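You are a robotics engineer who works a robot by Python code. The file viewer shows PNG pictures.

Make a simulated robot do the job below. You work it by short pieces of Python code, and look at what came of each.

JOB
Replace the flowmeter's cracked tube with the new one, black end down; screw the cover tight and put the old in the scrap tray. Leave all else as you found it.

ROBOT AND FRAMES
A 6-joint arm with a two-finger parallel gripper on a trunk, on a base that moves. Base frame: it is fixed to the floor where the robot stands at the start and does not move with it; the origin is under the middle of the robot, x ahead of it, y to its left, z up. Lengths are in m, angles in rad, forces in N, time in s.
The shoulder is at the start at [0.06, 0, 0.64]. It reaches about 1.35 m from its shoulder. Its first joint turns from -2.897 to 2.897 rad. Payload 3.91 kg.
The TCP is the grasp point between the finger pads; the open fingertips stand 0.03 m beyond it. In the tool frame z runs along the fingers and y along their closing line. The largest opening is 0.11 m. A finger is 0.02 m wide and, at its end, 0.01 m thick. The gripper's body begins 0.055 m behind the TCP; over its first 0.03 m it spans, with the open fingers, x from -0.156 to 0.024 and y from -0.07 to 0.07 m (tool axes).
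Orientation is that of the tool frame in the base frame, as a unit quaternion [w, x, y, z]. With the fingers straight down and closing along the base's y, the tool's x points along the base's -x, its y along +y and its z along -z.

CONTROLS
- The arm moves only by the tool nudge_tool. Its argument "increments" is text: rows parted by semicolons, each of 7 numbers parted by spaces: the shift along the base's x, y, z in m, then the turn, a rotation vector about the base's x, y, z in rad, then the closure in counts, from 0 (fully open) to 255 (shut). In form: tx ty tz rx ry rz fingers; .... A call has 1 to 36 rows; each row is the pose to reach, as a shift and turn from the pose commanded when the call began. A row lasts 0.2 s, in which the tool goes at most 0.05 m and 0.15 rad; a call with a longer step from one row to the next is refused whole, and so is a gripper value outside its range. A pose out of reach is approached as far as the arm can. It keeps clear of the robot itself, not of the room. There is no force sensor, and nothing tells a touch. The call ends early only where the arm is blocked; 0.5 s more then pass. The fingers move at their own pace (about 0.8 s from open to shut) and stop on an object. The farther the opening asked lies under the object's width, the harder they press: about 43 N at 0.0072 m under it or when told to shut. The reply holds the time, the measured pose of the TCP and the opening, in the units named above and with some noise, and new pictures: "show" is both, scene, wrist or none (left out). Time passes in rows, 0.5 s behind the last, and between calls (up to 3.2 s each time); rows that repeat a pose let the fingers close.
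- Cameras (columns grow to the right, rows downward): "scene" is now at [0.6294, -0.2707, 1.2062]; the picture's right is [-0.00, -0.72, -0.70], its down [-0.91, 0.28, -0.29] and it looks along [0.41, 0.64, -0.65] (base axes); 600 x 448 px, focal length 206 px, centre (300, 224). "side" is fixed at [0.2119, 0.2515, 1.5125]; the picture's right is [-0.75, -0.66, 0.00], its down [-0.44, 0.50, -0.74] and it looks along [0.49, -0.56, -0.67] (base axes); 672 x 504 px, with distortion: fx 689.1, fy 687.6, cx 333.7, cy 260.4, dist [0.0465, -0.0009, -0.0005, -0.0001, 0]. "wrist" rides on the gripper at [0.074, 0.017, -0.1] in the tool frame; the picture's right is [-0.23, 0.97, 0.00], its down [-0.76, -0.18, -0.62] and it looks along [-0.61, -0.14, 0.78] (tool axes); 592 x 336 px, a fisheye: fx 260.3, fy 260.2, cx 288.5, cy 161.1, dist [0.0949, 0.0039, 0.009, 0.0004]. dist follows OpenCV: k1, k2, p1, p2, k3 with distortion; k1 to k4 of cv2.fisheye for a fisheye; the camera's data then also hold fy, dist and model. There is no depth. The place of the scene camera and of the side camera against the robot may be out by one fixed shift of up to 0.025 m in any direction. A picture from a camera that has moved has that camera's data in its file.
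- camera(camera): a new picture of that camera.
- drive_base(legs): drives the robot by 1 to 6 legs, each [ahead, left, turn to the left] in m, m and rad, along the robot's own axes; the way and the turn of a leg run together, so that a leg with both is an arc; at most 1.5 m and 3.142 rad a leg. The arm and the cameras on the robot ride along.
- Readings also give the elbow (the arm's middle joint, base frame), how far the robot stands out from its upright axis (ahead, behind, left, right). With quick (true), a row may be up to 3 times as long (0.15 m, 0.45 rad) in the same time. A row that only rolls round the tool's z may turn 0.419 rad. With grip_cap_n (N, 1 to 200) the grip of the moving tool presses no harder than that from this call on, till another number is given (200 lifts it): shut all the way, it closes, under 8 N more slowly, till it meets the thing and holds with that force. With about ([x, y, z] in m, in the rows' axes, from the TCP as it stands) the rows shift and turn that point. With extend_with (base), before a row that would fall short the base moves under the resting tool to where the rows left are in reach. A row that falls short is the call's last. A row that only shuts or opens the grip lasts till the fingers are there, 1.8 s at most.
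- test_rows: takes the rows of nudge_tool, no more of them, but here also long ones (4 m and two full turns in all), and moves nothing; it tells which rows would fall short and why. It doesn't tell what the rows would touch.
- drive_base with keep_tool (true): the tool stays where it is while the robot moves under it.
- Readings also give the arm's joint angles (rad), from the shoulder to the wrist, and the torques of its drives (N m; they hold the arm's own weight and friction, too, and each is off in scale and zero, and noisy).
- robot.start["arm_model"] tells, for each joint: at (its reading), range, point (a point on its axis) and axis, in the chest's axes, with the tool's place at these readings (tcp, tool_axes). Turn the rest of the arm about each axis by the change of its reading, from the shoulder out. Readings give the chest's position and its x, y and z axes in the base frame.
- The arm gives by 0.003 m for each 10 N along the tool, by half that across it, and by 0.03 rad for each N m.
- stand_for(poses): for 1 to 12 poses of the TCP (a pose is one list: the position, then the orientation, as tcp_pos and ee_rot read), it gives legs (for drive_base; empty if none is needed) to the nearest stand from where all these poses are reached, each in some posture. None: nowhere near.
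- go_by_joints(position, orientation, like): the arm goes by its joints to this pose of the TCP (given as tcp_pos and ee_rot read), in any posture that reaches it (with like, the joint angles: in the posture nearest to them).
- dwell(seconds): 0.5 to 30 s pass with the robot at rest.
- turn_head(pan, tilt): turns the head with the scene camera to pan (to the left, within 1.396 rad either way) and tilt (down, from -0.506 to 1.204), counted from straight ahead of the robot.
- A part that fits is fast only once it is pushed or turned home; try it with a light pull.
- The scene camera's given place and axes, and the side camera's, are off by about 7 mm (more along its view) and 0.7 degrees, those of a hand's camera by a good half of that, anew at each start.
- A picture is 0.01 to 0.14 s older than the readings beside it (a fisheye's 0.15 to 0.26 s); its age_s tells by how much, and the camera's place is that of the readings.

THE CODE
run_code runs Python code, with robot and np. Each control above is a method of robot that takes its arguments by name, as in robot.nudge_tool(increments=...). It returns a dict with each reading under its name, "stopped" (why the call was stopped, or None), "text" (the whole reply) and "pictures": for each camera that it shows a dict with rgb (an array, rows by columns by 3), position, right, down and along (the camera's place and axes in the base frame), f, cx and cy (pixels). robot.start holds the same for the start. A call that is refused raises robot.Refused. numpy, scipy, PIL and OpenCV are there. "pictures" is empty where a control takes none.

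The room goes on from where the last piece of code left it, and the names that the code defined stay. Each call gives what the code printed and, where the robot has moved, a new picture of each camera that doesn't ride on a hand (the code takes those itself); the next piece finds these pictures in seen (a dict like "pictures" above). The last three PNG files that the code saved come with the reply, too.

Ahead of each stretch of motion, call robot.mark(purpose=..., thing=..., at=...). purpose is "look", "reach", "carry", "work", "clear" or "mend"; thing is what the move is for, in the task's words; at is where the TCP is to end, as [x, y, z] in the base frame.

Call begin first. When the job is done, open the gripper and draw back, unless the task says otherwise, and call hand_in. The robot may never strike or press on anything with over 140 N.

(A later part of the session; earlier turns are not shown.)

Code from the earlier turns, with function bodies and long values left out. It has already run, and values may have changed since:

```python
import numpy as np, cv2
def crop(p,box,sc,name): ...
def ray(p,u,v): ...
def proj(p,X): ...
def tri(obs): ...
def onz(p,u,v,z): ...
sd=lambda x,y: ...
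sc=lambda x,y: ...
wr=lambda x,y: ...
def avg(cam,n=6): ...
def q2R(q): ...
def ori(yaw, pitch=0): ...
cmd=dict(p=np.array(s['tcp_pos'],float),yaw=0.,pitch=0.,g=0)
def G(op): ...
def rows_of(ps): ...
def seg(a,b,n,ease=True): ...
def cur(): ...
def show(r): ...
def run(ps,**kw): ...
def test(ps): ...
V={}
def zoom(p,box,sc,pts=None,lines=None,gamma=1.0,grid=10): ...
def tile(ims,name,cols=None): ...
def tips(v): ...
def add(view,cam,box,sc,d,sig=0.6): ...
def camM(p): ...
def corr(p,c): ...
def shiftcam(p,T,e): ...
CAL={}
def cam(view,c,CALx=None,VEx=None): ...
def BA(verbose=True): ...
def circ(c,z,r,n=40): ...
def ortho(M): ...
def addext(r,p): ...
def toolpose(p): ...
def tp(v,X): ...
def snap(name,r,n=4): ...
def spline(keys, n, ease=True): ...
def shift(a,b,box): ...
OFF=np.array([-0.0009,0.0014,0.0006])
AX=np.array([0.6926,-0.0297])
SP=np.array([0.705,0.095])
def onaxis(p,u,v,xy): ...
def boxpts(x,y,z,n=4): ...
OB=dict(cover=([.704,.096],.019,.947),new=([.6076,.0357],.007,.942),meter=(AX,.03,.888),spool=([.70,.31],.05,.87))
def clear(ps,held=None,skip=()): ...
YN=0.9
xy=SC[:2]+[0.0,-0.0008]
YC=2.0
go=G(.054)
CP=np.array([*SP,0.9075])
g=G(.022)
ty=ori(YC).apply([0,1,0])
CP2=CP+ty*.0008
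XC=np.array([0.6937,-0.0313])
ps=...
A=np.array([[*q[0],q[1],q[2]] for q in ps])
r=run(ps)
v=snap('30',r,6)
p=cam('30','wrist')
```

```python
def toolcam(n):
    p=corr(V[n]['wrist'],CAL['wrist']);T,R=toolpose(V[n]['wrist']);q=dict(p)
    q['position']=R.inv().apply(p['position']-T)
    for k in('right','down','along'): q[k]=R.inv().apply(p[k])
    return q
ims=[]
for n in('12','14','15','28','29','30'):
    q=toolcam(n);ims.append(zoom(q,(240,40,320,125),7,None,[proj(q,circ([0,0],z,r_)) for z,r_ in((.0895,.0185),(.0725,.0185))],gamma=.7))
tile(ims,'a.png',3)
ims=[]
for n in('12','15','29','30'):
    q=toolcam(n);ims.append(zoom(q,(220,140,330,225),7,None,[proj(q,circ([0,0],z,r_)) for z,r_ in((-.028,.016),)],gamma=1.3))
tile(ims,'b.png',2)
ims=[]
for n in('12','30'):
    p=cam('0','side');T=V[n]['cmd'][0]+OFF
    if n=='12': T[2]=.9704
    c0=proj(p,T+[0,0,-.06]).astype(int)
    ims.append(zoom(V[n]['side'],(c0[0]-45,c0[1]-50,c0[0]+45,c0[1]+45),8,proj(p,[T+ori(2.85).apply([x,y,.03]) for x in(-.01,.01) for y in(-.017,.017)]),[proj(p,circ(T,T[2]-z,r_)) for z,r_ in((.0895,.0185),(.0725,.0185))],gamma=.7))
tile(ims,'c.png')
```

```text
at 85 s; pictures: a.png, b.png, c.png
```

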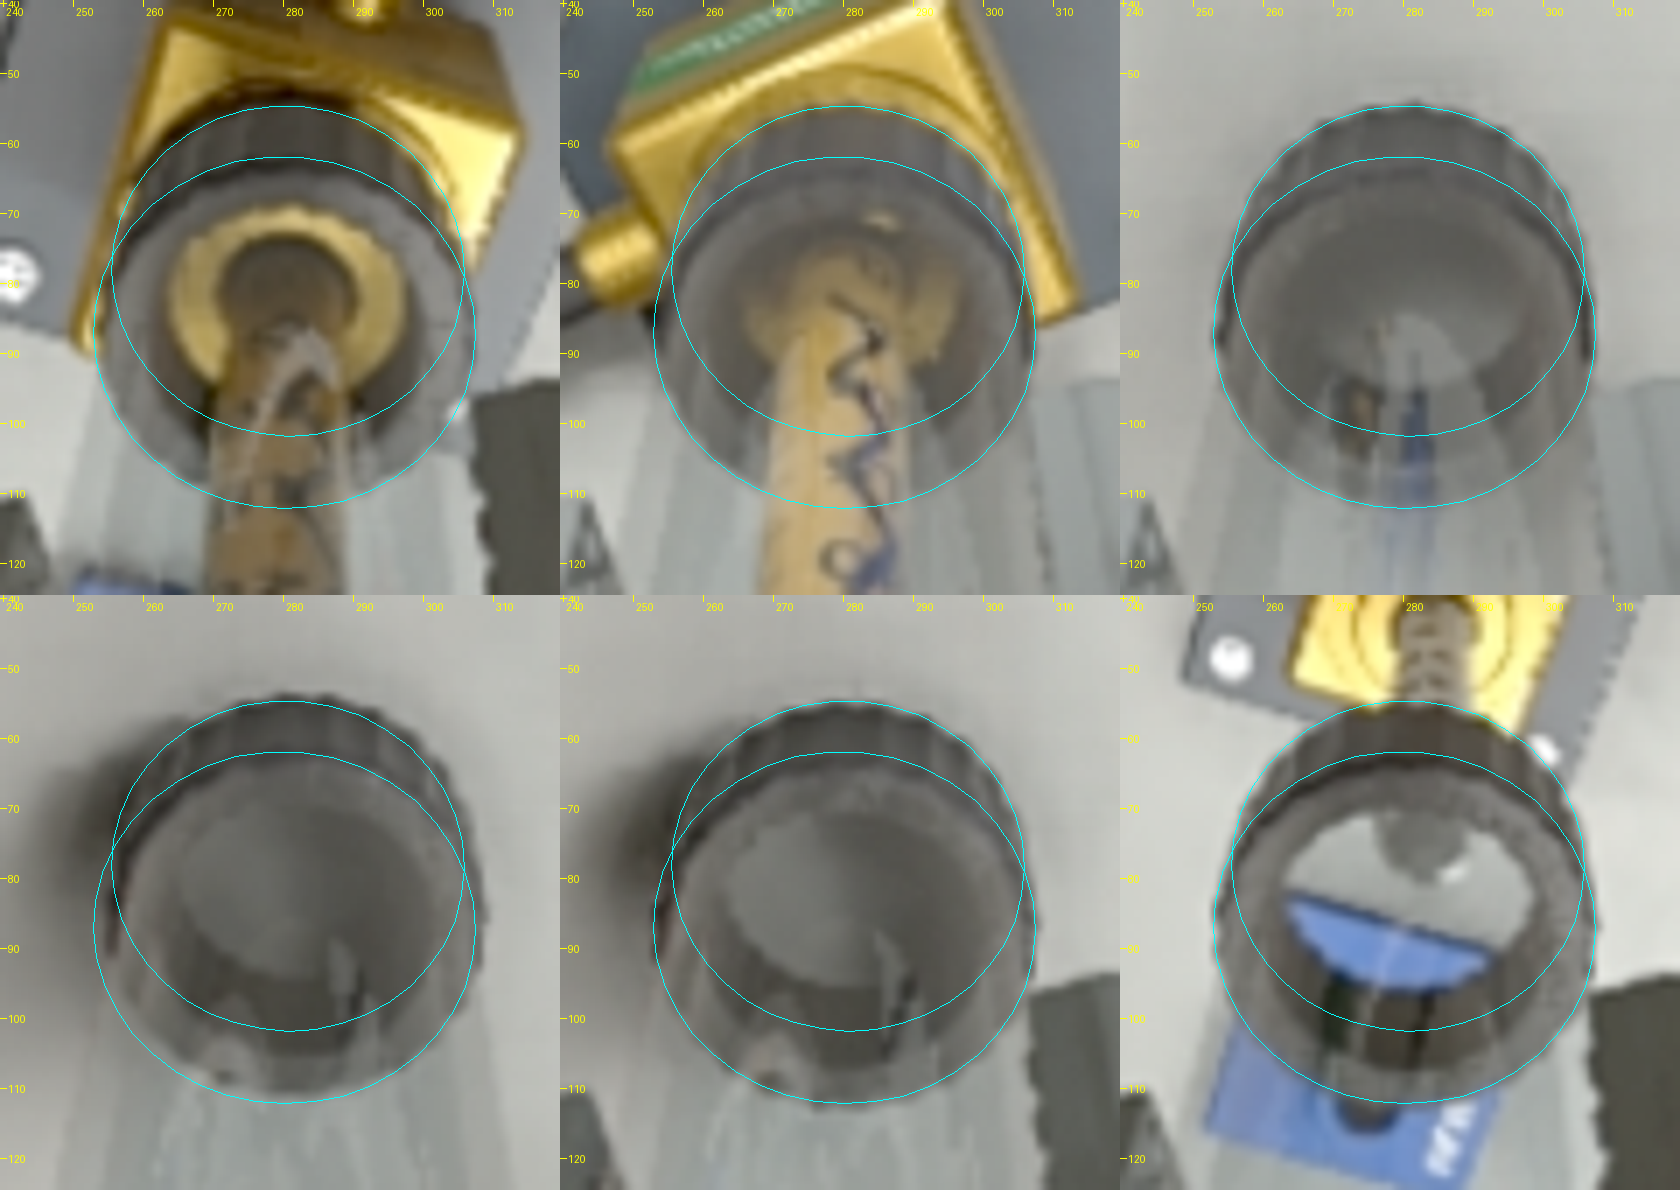

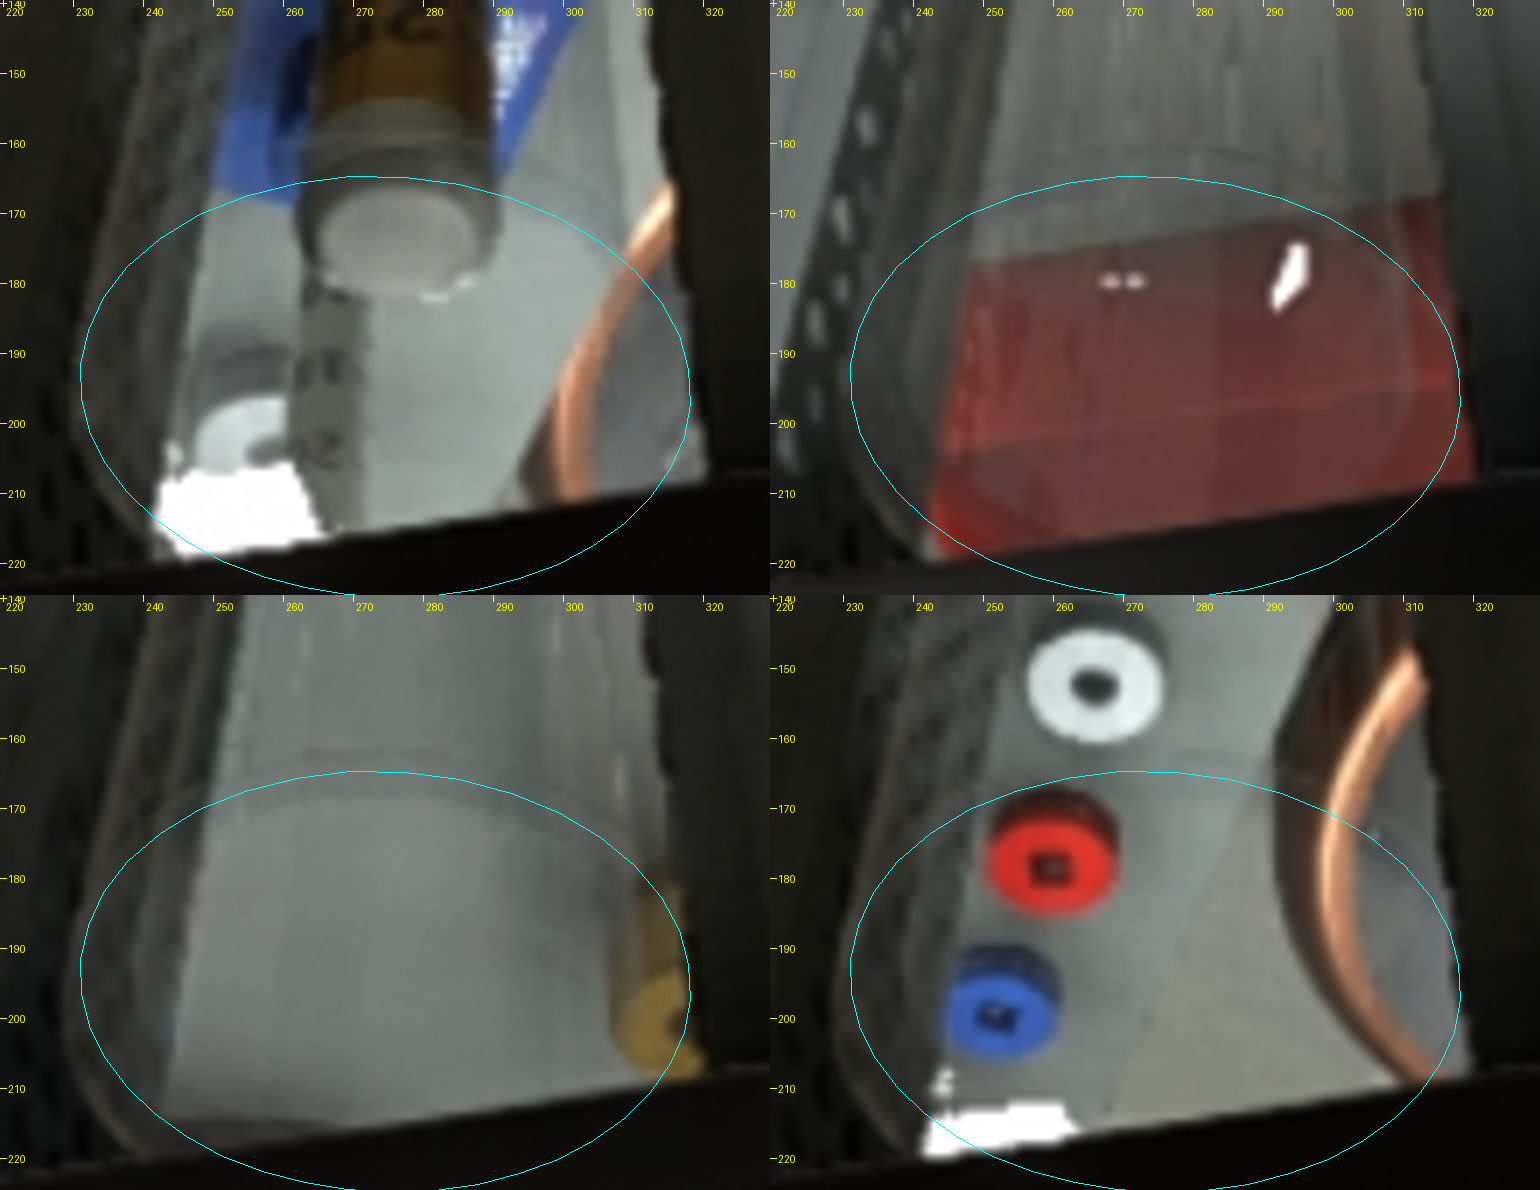

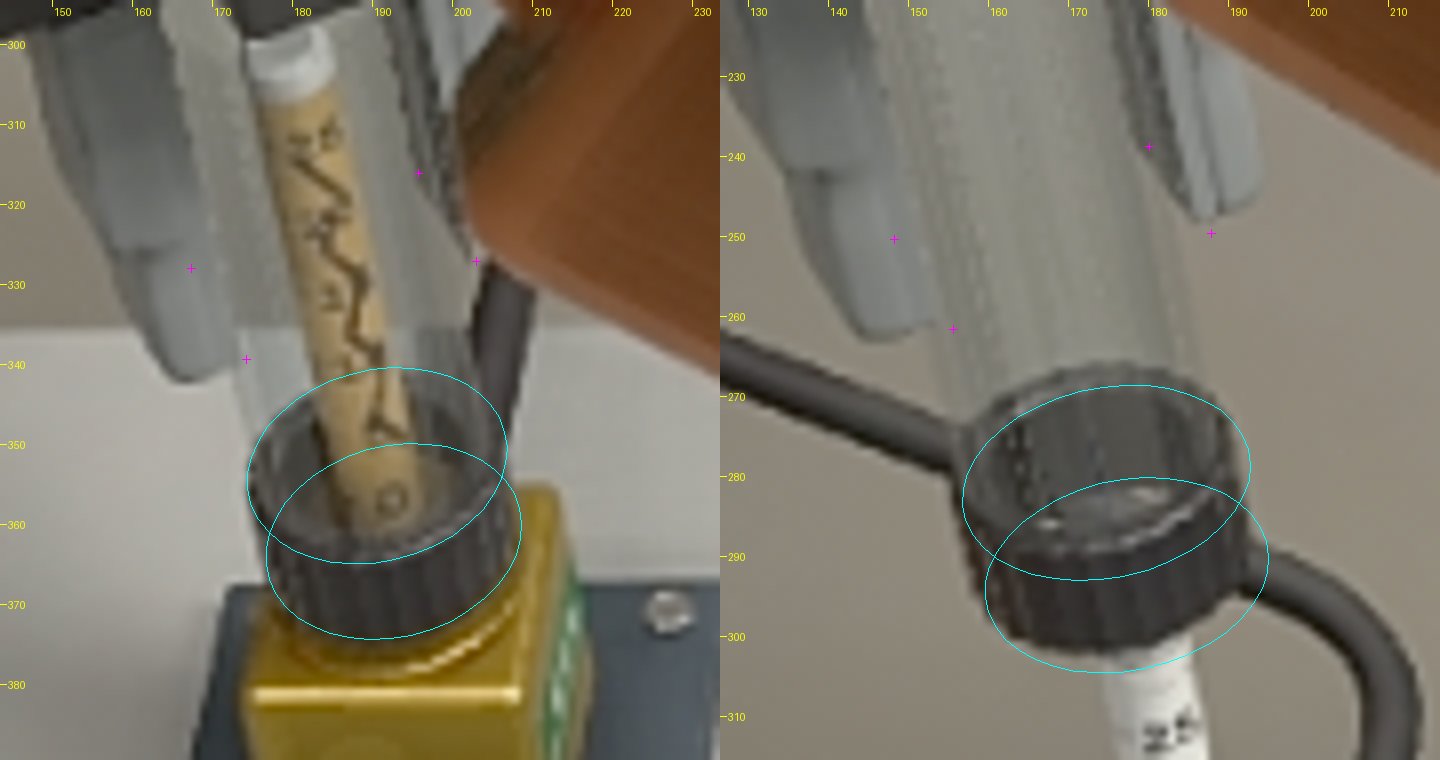

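```python
XC=np.array([0.6935,-0.0314])
r=run(seg(cur(),([*XC,.981],2.85,0,g),7))
v=snap('31',r,6)
tile([zoom(V[n]['wrist'],(240,35,320,125),8,None,gamma=.7) for n in('12','31')],'a.png')
p=cam('0','side')
tile([zoom(V[n]['side'],(165,320,220,390),11,None,[proj(p,circ(AX,z-dz,.0185)) for dz in(.0895,.0725)],gamma=.7) for n,z in(('12',.9704),('31',.9817))],'b.png')
```

```text
t 87.3 tcp [0.6937, -0.03, 0.9811] cmd [ 0.6935 -0.0314  0.981 ] open 0.0317 stopped None
 rot err [-0.     -0.     -0.0015] J [0.047, 0.059, 0.0, 1.669, 0.0, 1.41, -2.897] tq [1.04, -26.19, -0.59, -27.32, -0.07, -0.02, 0.09]
31 tool [ 0.6925 -0.0303  0.9819] minus cmd [-0.001   0.0011  0.0009] rot [ 0.001  -0.0006 -0.0003]
at 87 s; pictures: scene, side, a.png, b.png
```

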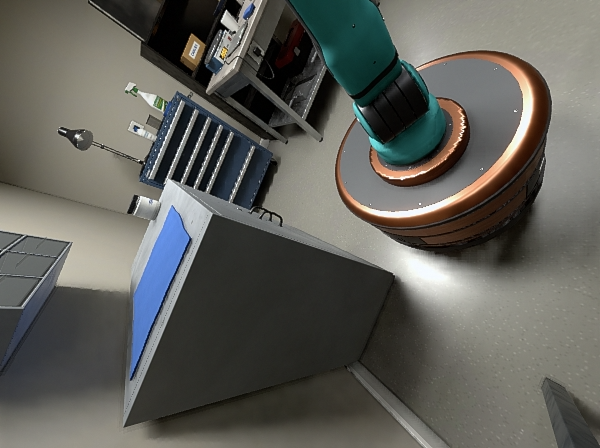

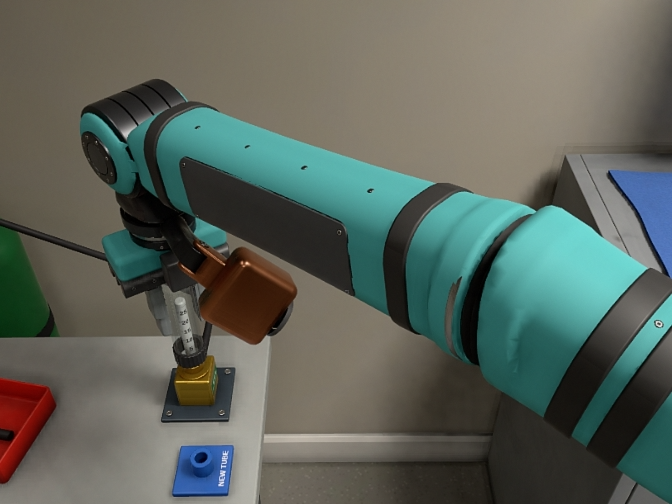

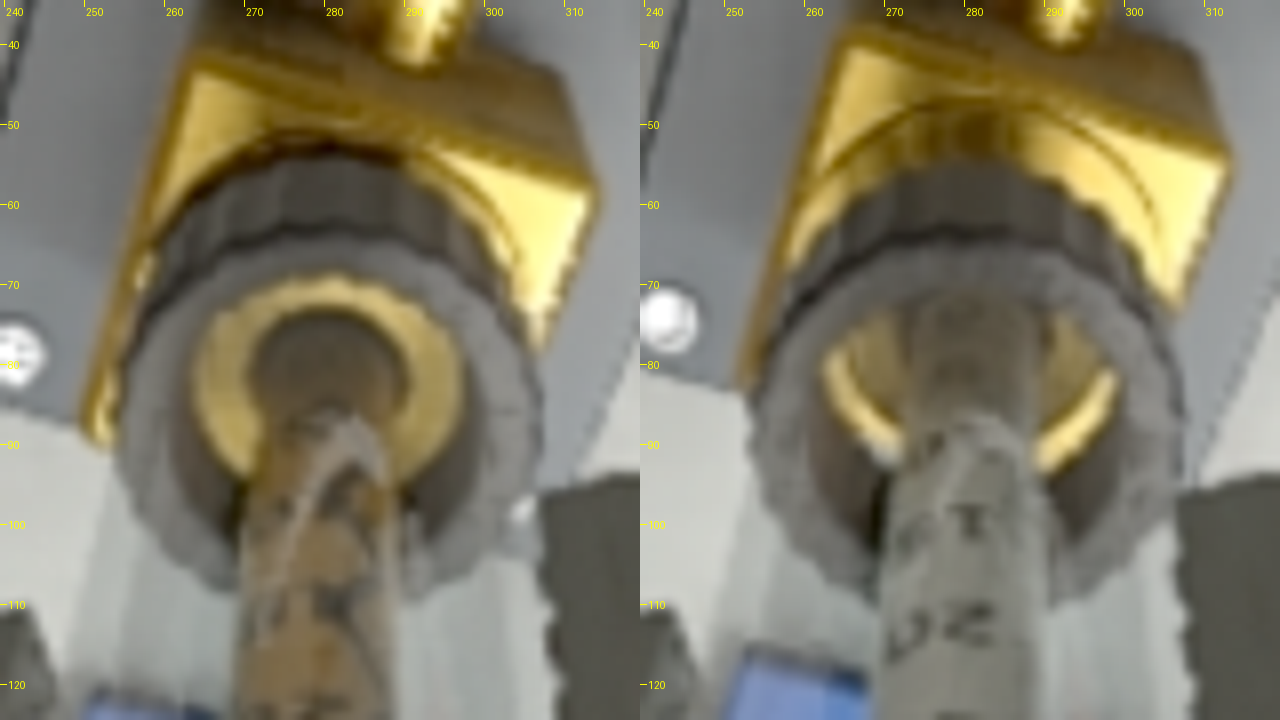

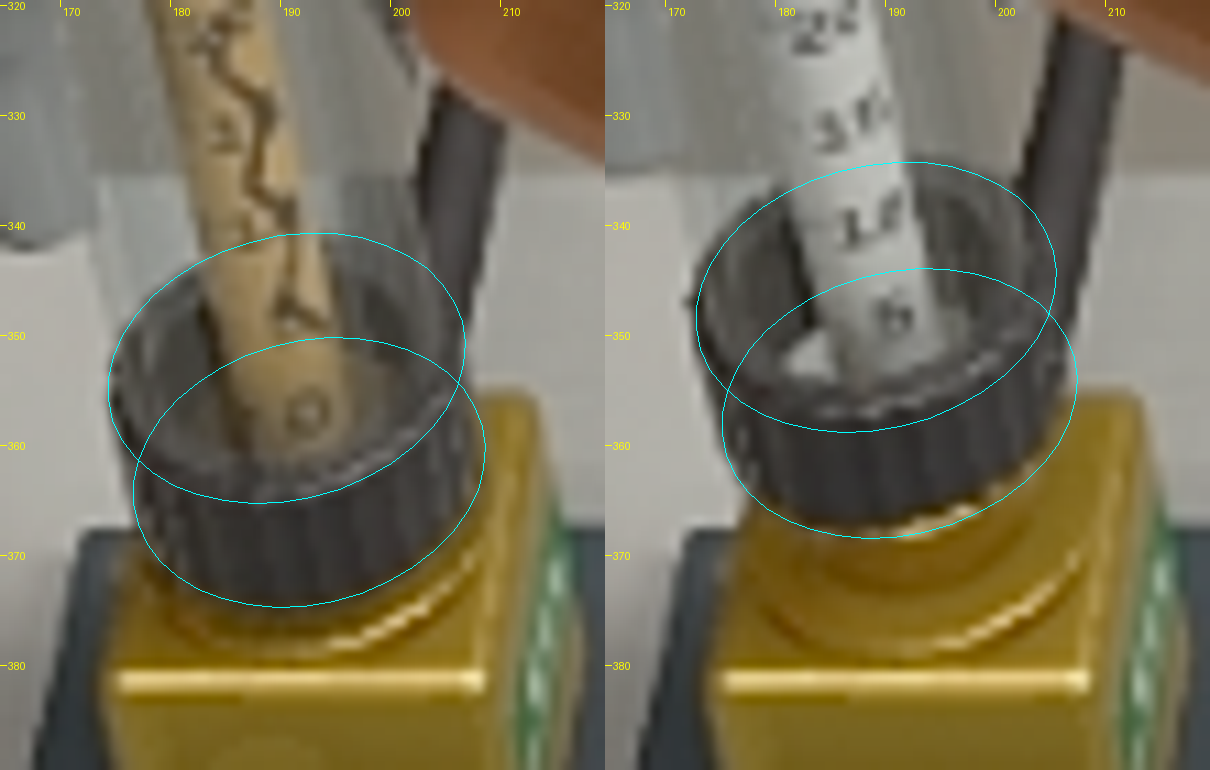

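```python
XC=np.array([0.6935,-0.0312])
r=run([([*XC,z],2.85,0,g) for z in(.976,.971,.9672)])
v=snap('32',r)
robot.mark(purpose='work',thing='flowmeter cover (screw tight)',at=[*AX,0.967])
if r['tcp_pos'][2]<0.973:
    r=run(seg(cur(),(cmd['p'].copy(),-2.95,0,g),20))
    v=snap('33',r)
tile([zoom(V[n]['side'],(165,335,220,390),9,gamma=.7) for n in('12','32','33') if n in V],'b.png')
```

```text
t 88.2 tcp [0.6919, -0.0298, 0.9682] cmd [ 0.6935 -0.0312  0.9672] open 0.0317 stopped None
 rot err [ 0.0003  0.002  -0.0015] J [0.047, 0.063, 0.0, 1.688, 0.0, 1.389, -2.896] tq [0.3, -23.62, -0.3, -25.01, 0.25, -0.12, 0.12]
32 tool [ 0.6917 -0.0302  0.9694] minus cmd [-0.0018  0.001   0.0022] rot [ 0.0002  0.0018 -0.0017]
t 92.9 tcp [0.6926, -0.0306, 0.9674] cmd [ 0.6935 -0.0312  0.9672] open 0.0317 stopped None
 rot err [-0.0002  0.002  -0.0034] J [0.049, 0.063, 0.0, 1.689, 0.0, 1.388, 2.906] tq [0.68, -25.73, -0.68, -30.51, -0.11, -1.12, 0.11]
33 tool [ 0.6919 -0.0311  0.9677] minus cmd [-0.0016  0.0001  0.0005] rot [ 0.0003  0.0012 -0.0031]
at 93 s; pictures: scene, side, b.png
```

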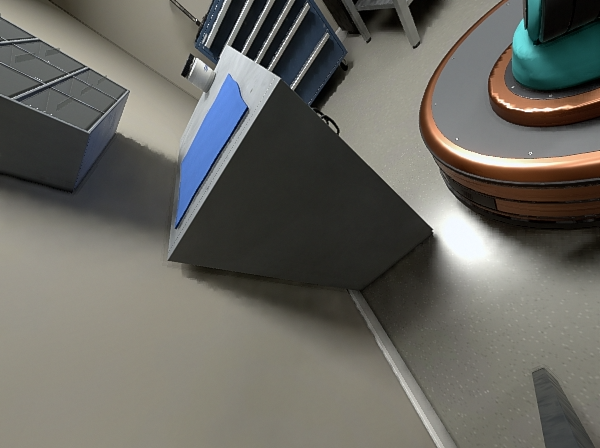

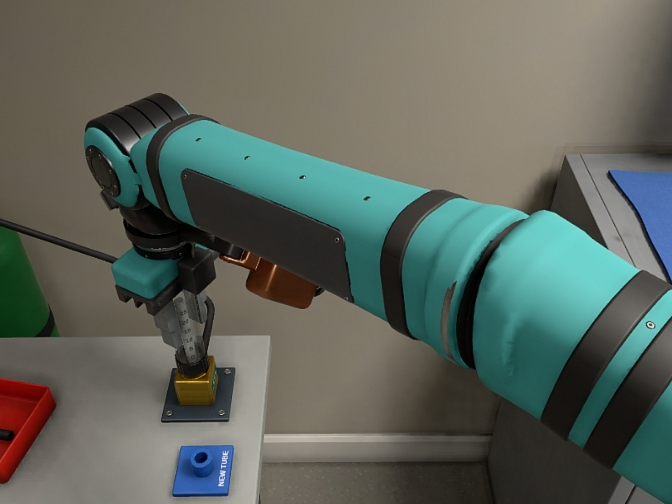

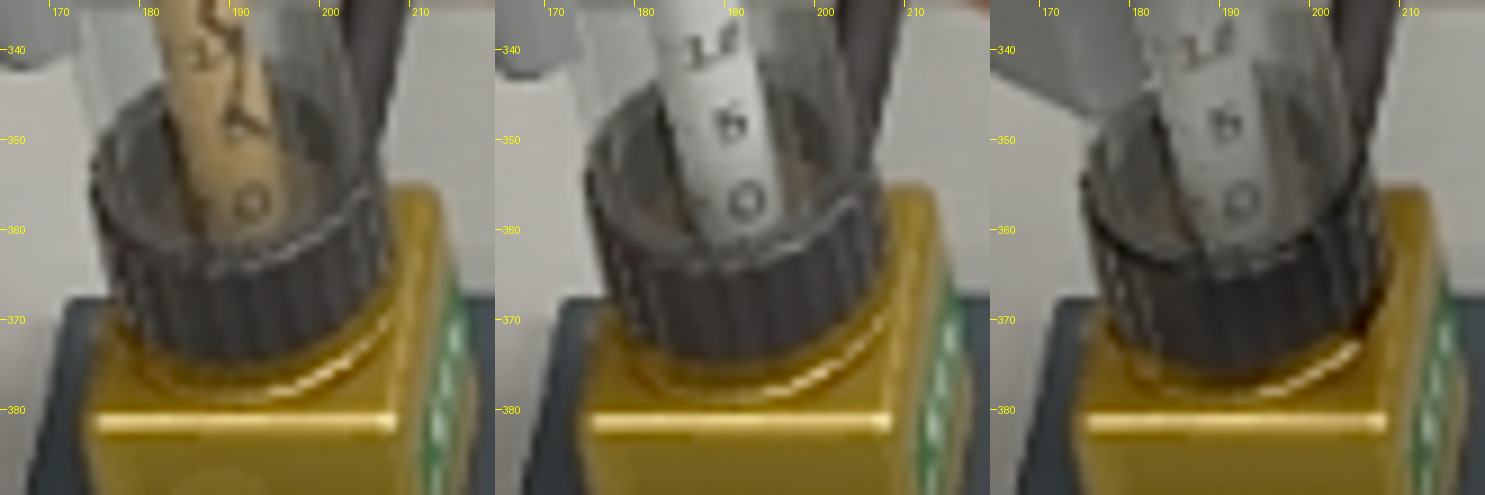

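```python
def regrip(z,y0=2.85):
    c=np.array([*XC,z]);y=cmd['yaw']
    ps=[(cmd['p'].copy(),y,0,G(.047)),(c,y+.05,0,G(.047))]
    ps+=seg(ps[-1],(c,y0,0,G(.047)),int(np.ceil(abs(y0-y)*1.25/.405)))
    ps+=[(c,y0,0,g)]
    return ps
for k,z in((34,.9672),(36,.9665)):
    r=run(regrip(z));v=snap(str(k),r)
    c=cmd['p']-[0,0,.0012]
    ps=[(c,2.75,0,g)];ps+=seg(ps[-1],(c,-2.95,0,g),19)
    r=run(ps);v=snap(str(k+1),r)
    if r['stopped'] or abs(r['joint torques'][6]-.1)>.35: break
tile([zoom(V[n]['side'],(165,335,220,390),7,gamma=.7) for n in('33','35','37','3') if n in V],'b.png')
for n in('13','10','6','33','35','37'):
    if n in V: print(n,shift(V['3']['side'],V[n]['side'],(176,364,206,379)))
```

```text
t 98.0 tcp [0.693, -0.0306, 0.9682] cmd [ 0.6935 -0.0312  0.9672] open 0.0319 stopped None
 rot err [ 0.0006  0.004  -0.0015] J [0.047, 0.063, 0.0, 1.688, 0.0, 1.389, -2.897] tq [-0.72, -25.5, -0.56, -27.57, 0.29, 0.09, 0.19]
34 tool [ 0.6938 -0.0301  0.9676] minus cmd [0.0003 0.0011 0.0004] rot [0.0005 0.001  0.0006]
t 102.6 tcp [0.6931, -0.0304, 0.966] cmd [ 0.6935 -0.0312  0.966 ] open 0.0318 stopped None
 rot err [-0.0024  0.0038 -0.0054] J [0.047, 0.065, 0.0, 1.689, 0.0, 1.389, 2.908] tq [0.85, -25.12, -0.52, -29.85, -0.21, -0.78, 0.07]
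35 tool [ 0.6925 -0.0311  0.9667] minus cmd [-0.001   0.0001  0.0007] rot [ 0.0001  0.0039 -0.0036]
t 107.8 tcp [0.6922, -0.0291, 0.9672] cmd [ 0.6935 -0.0312  0.9665] open 0.0322 stopped None
 rot err [-0.0017  0.0023  0.0004] J [0.047, 0.063, 0.0, 1.689, -0.002, 1.389, -2.897] tq [-0.23, -26.28, -0.68, -28.08, 0.22, -0.12, 0.17]
36 tool [ 0.692  -0.0296  0.9678] minus cmd [-0.0015  0.0016  0.0013] rot [-0.      0.0052 -0.0001]
t 112.4 tcp [0.6926, -0.0302, 0.9661] cmd [ 0.6935 -0.0312  0.9653] open 0.0322 stopped None
 rot err [-0.0024  0.0038 -0.0014] J [0.047, 0.065, 0.0, 1.691, -0.003, 1.388, 2.908] tq [-0.46, -24.68, -0.62, -27.94, 0.33, -0.71, 0.13]
37 tool [ 0.6936 -0.0296  0.9657] minus cmd [0.0001 0.0016 0.0004] rot [-0.0038  0.003  -0.0031]
13 (array([ 0.3975, -0.7714]), 0.906)
10 (array([ 0.3543, -0.6487]), 0.94)
6 (array([ 0.2278, -0.433 ]), 0.955)
33 (array([ 0.3297, -0.6875]), 0.932)
35 (array([ 0.1321, -0.4534]), 0.948)
37 (array([ 0.221 , -0.2191]), 0.963)
at 112 s; pictures: scene, side, b.png
```

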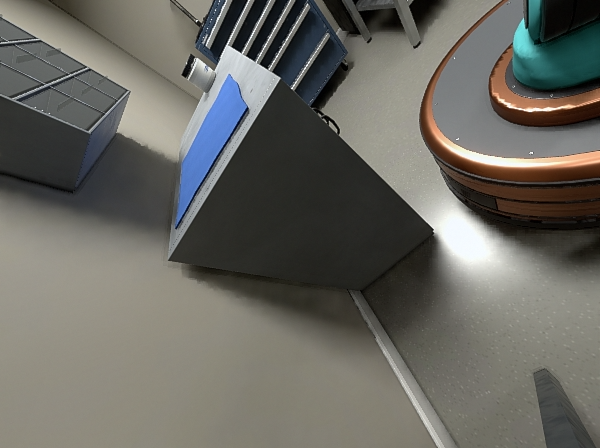

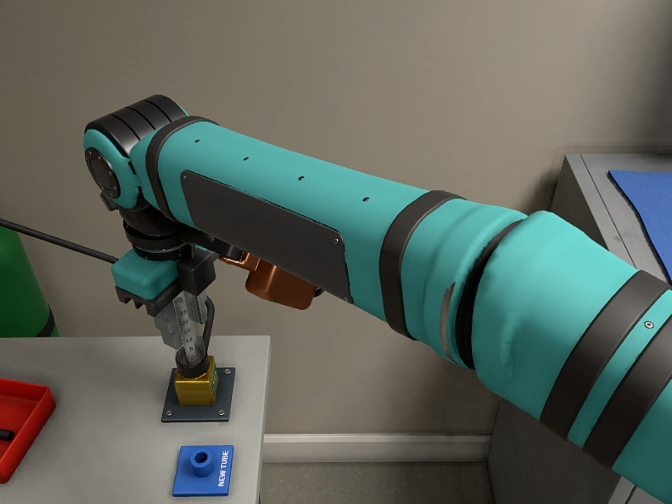

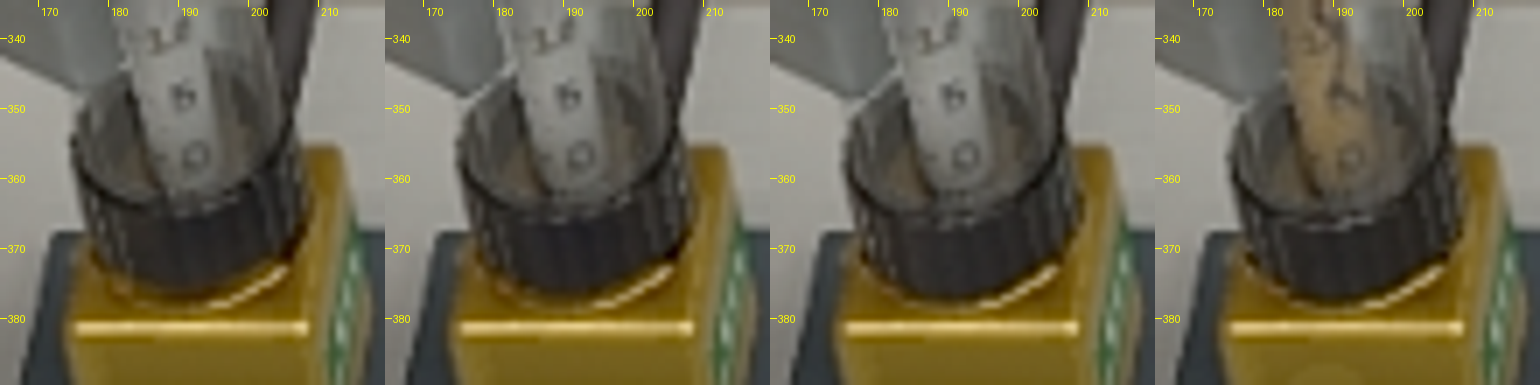

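```python
r=run(regrip(.966,0.9));v=snap('38',r)
c=cmd['p']-[0,0,.0005]
k=39
for dy in(.9,.5,.5,.5,.5,.45,.45):
    y=cmd['yaw']-dy
    ps=seg(cur(),(cmd['p'].copy(),y,0,g),int(np.ceil(dy/.2)),ease=False)
    r=run(ps);v=snap(str(k),r);k+=1
    if r['stopped'] or abs(r['joint torques'][6]-.1)>.25: break
tile([zoom(V[str(n)]['wrist'],(240,35,320,125),5,None,gamma=.7) for n in range(38,k)],'a.png',4)
```

```text
t 116.4 tcp [0.6925, -0.0293, 0.9665] cmd [ 0.6935 -0.0312  0.966 ] open 0.0321 stopped None
 rot err [ 0.0027 -0.0009  0.0023] J [0.049, 0.063, 0.0, 1.691, 0.002, 1.386, -0.951] tq [-0.12, -25.7, -0.6, -27.31, 0.27, -0.46, 0.16]
38 tool [ 0.6931 -0.0302  0.9663] minus cmd [-0.0004  0.001   0.0003] rot [ 0.0018 -0.0009  0.001 ]
t 118.0 tcp [0.6926, -0.0293, 0.9663] cmd [ 0.6935 -0.0312  0.966 ] open 0.0321 stopped None
 rot err [ 0.002 -0.002  0.002] J [0.047, 0.061, 0.0, 1.693, 0.0, 1.382, -0.049] tq [-0.48, -27.29, -0.65, -28.35, 0.41, -0.33, 0.15]
39 tool [ 0.6935 -0.0308  0.9672] minus cmd [0.     0.0004 0.0012] rot [-0.0003 -0.0004  0.0025]
t 119.6 tcp [0.6925, -0.0294, 0.9662] cmd [ 0.6935 -0.0312  0.966 ] open 0.0321 stopped None
 rot err [ 0.0019 -0.0005  0.0091] J [0.047, 0.061, 0.0, 1.693, 0.0, 1.382, 0.443] tq [0.17, -27.56, -0.73, -29.52, -0.01, -0.37, 0.45]
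40 tool [ 0.6931 -0.0304  0.9659] minus cmd [-0.0004  0.0008 -0.0001] rot [-0.0005 -0.0035  0.009 ]
at 120 s; pictures: scene, side, a.png
```

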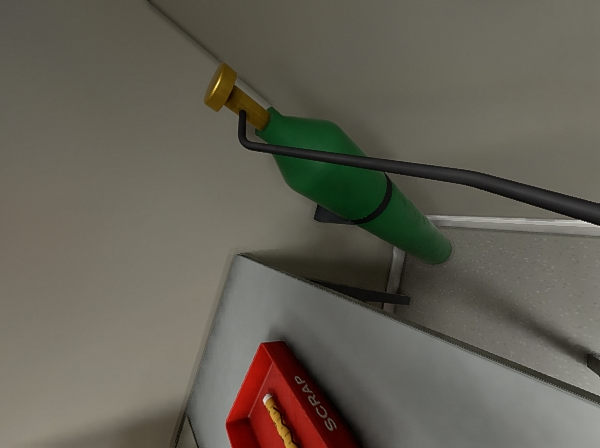

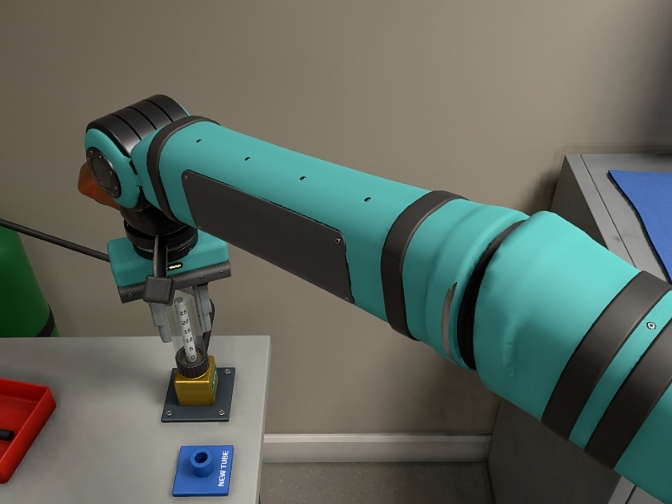

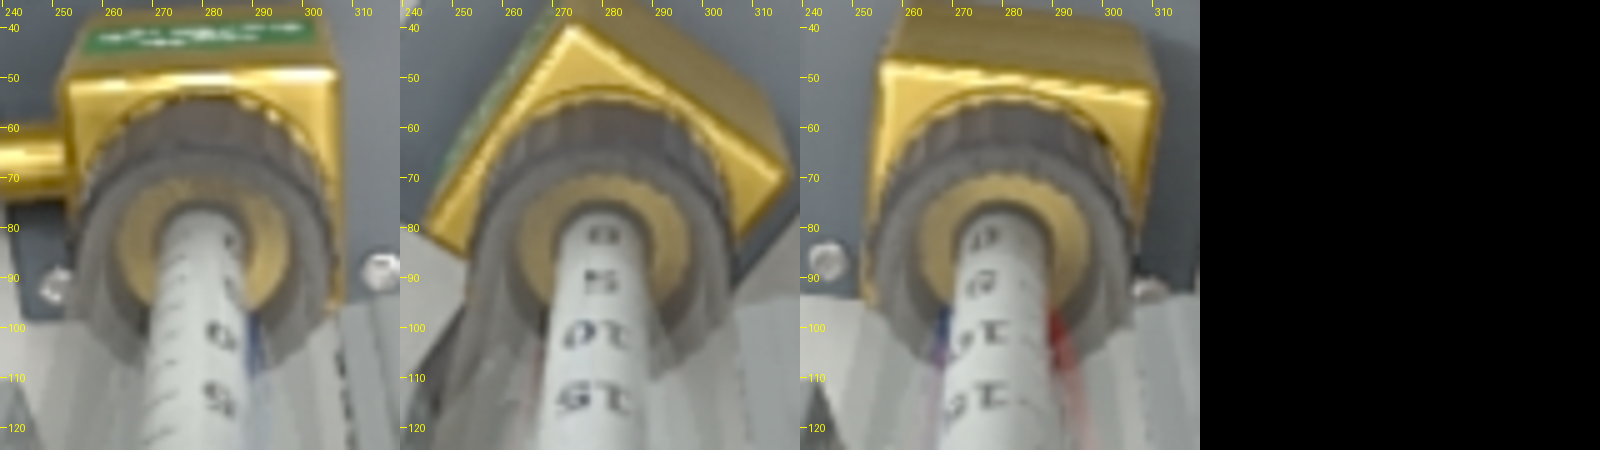

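```python
for dy in(.08,.08,.08):
    r=run([(cmd['p'].copy(),cmd['yaw']-dy,0,g)]);v=snap(str(k),r,6);k+=1
    if r['stopped'] or abs(r['joint torques'][6]-.1)>.85: break
tile([zoom(V[str(n)]['side'],(170,350,215,385),9,None,gamma=.55) for n in range(40,k)],'a.png',4)
tile([zoom(V[str(n)]['wrist'],(245,45,315,85),6,None,gamma=.7) for n in range(40,k)],'b.png',4)
```

```text
t 120.3 tcp [0.6925, -0.0294, 0.9662] cmd [ 0.6935 -0.0312  0.966 ] open 0.0321 stopped None
 rot err [-0.0019  0.0006  0.0226] J [0.047, 0.061, 0.0, 1.693, 0.0, 1.382, 0.51] tq [0.53, -27.46, -0.68, -29.23, 0.39, -0.63, 0.89]
41 tool [ 0.6929 -0.0291  0.9681] minus cmd [-0.0006  0.0021  0.0021] rot [-0.0017 -0.0016  0.0245]
t 121.0 tcp [0.693, -0.0298, 0.9662] cmd [ 0.6935 -0.0312  0.966 ] open 0.0327 stopped None
 rot err [-0.0006 -0.0019  0.0254] J [0.047, 0.063, 0.0, 1.691, -0.002, 1.382, 0.585] tq [0.11, -27.47, -0.66, -28.99, 0.51, 0.08, 1.2]
42 tool [ 0.6931 -0.0307  0.9665] minus cmd [-0.0004  0.0005  0.0005] rot [-0.001  -0.0013  0.029 ]
at 121 s; pictures: scene, side, a.png, b.png
```

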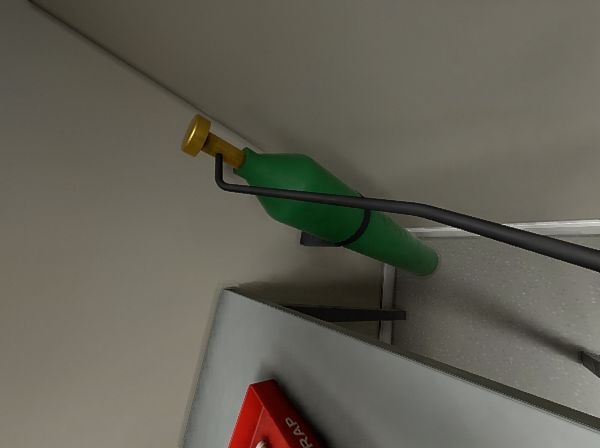

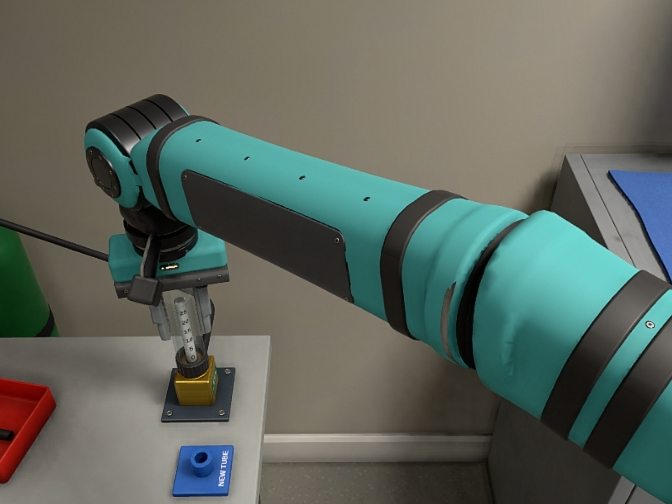

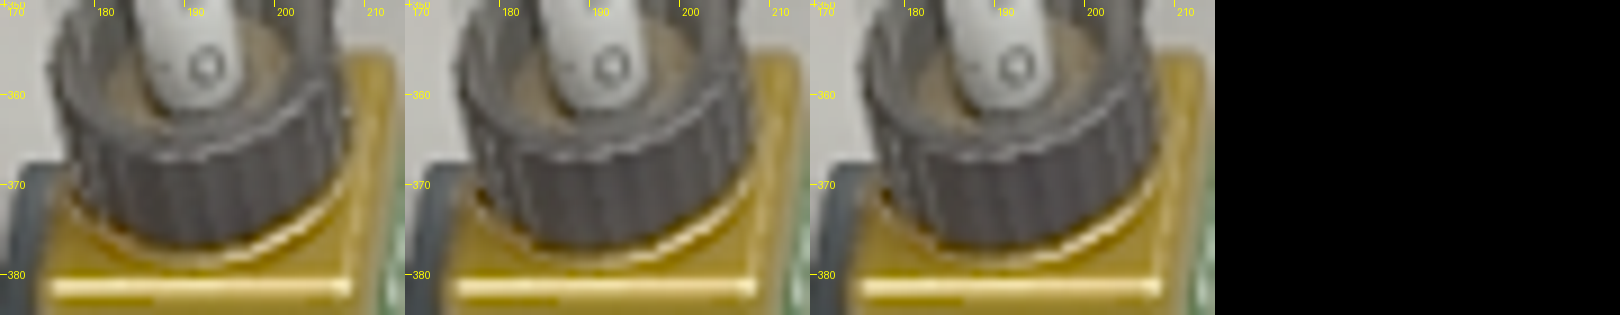

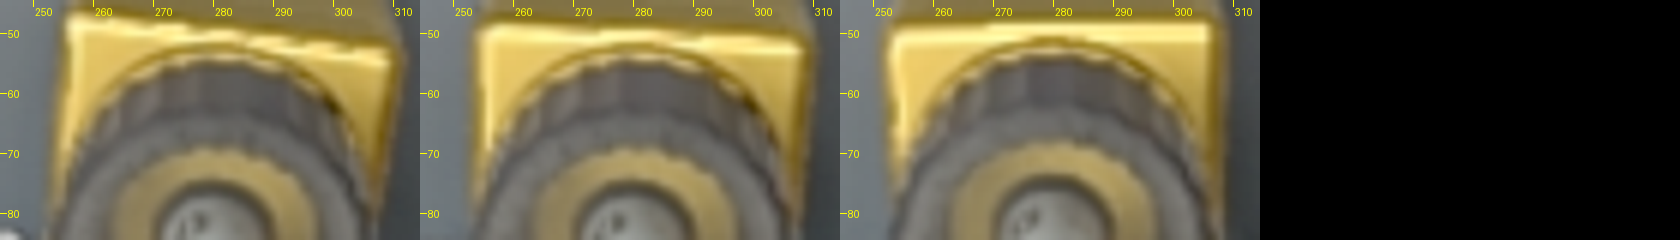

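```python
y=cmd['yaw'];c=cmd['p'].copy()
end=np.array([.62,-.10,1.13])
robot.mark(purpose='clear',thing='flowmeter cover',at=list(end))
ps=[(c,y,0,G(.055))]
ps+=spline([ps[-1],(c+[0,0,.075],y,0,G(.08)),([.675,-.048,1.095],y+.2,0,G(.1)),(end,y+.6,0,0)],10)
print(np.array([q[0] for q in ps]))
r=run(ps)
v=snap('end',r,8)
tile([zoom(V[n]['side'],(150,275,245,425),7,gamma=.8) for n in('0','end')],'a.png')
tile([zoom(V[n]['side'],(0,320,280,504),3,gamma=.8,grid=20) for n in('0','end')],'b.png')
zoom(v['wrist'],(0,0,592,240),2,gamma=.8,grid=0).save('c.png')
```

```text
[[ 0.6935 -0.0312  0.966 ]
 [ 0.6935 -0.0312  0.9874]
 [ 0.6935 -0.0312  1.0117]
 [ 0.6935 -0.0312  1.0376]
 [ 0.6889 -0.0353  1.0661]
 [ 0.6775 -0.0457  1.0914]
 [ 0.6665 -0.0559  1.1051]
 [ 0.6548 -0.0669  1.1163]
 [ 0.6426 -0.0784  1.1243]
 [ 0.6307 -0.0897  1.1287]
 [ 0.62   -0.1     1.13  ]]
t 124.0 tcp [0.6193, -0.0988, 1.1311] cmd [ 0.62 -0.1   1.13] open 0.1093 stopped None
 rot err [ 0.0059 -0.0022  0.    ] J [0.176, -0.035, 0.0, 1.499, 0.005, 1.674, -0.115] tq [1.24, -20.32, -0.55, -27.19, -0.11, -0.19, 0.06]
end tool [ 0.6203 -0.0985  1.1313] minus cmd [0.0003 0.0015 0.0013] rot [ 0.0041 -0.0037 -0.0009]
at 124 s; pictures: scene, side, a.png, b.png, c.png
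```

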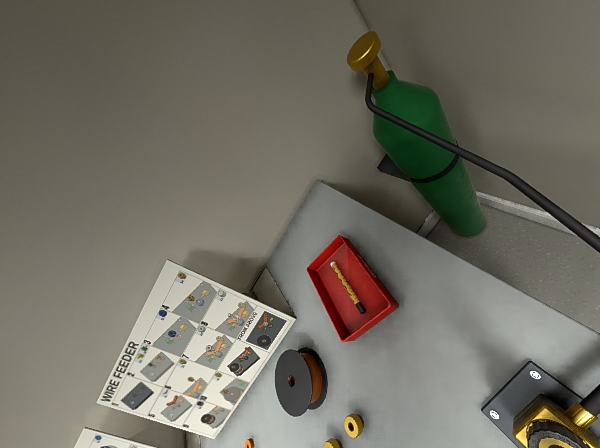

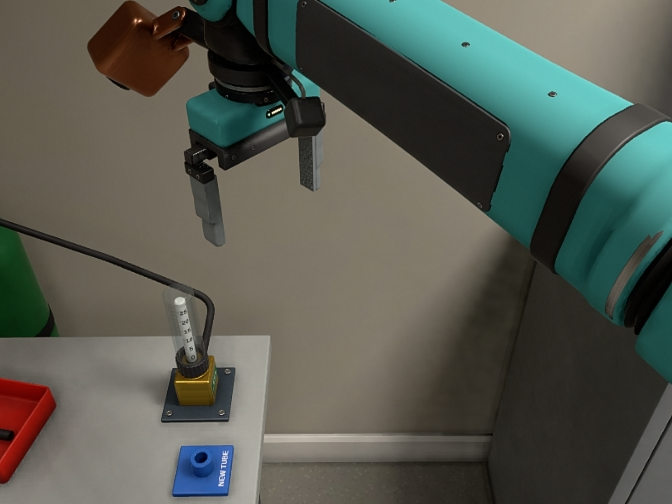

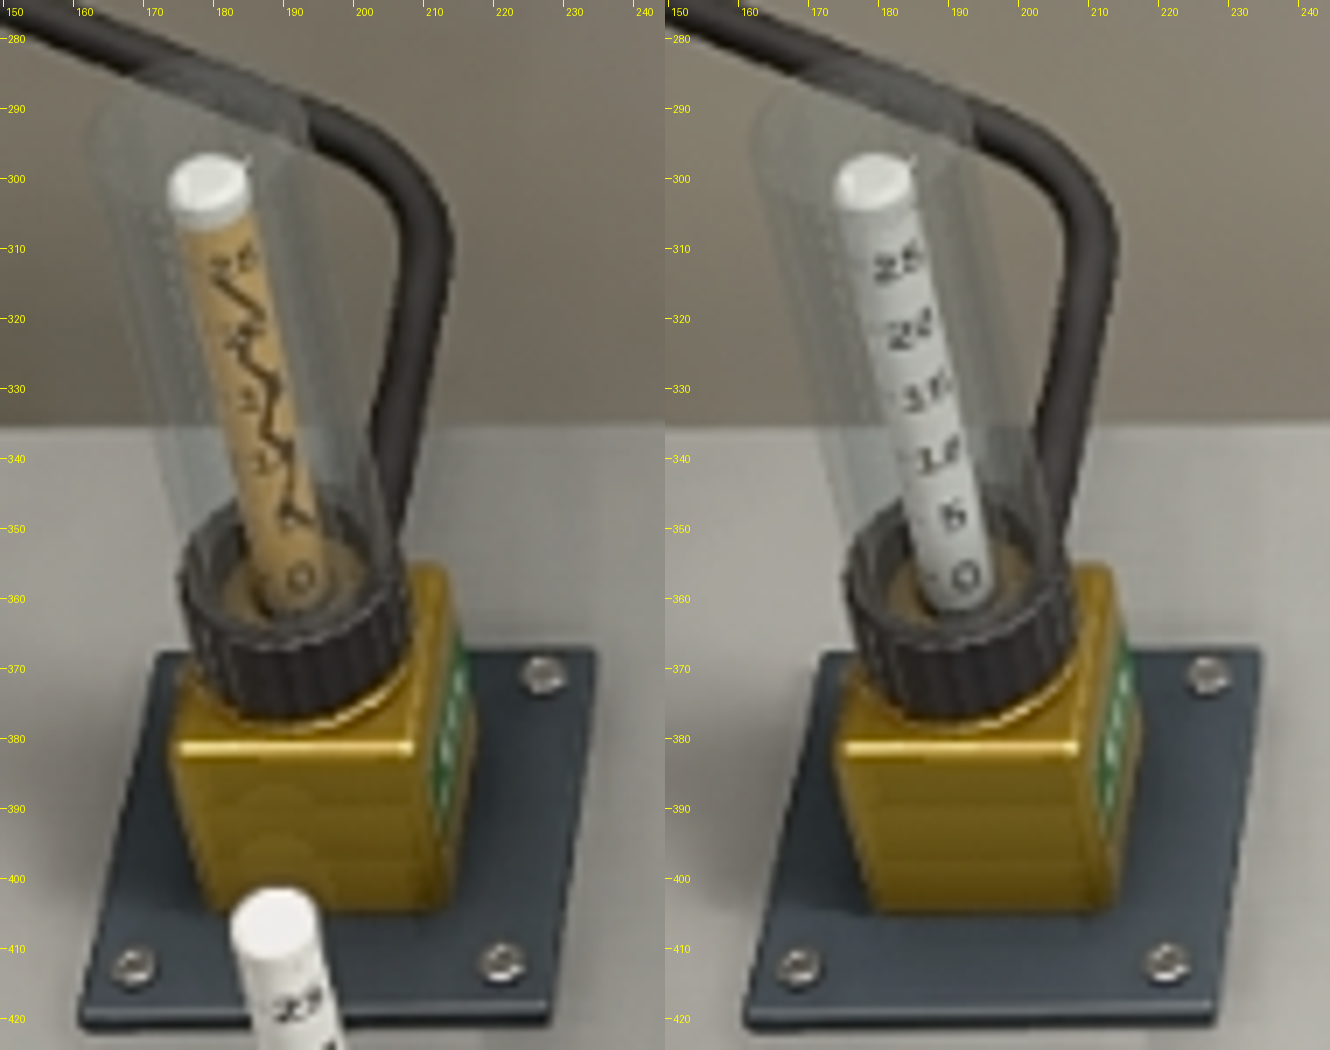

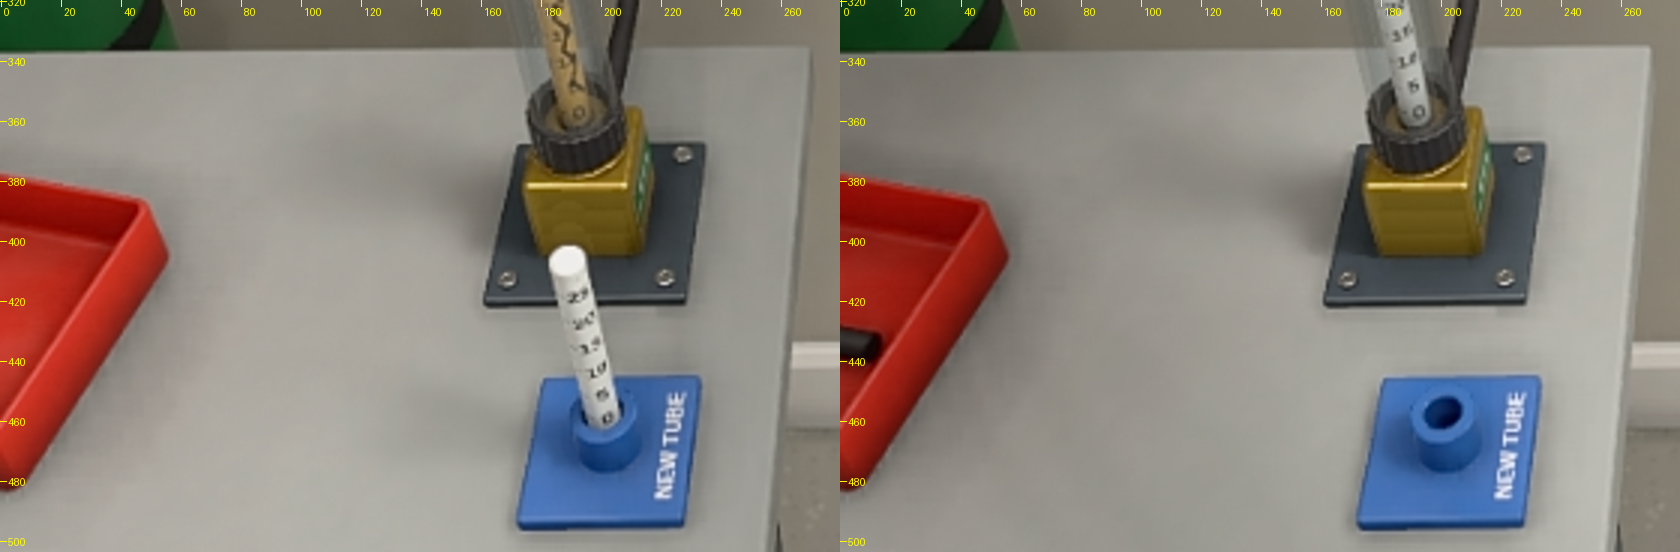

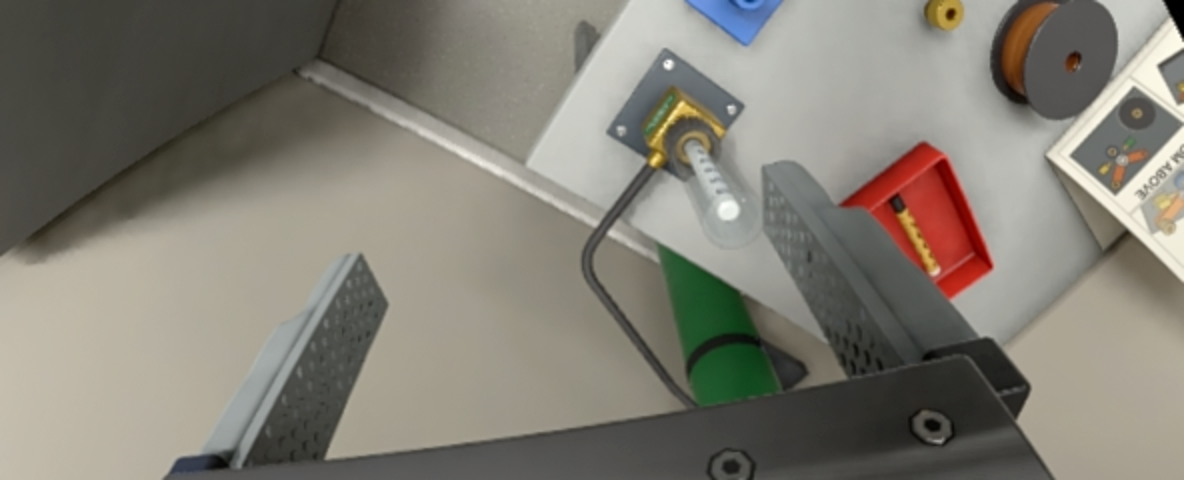

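Request:
hand_in()

```text
Handed in.
```

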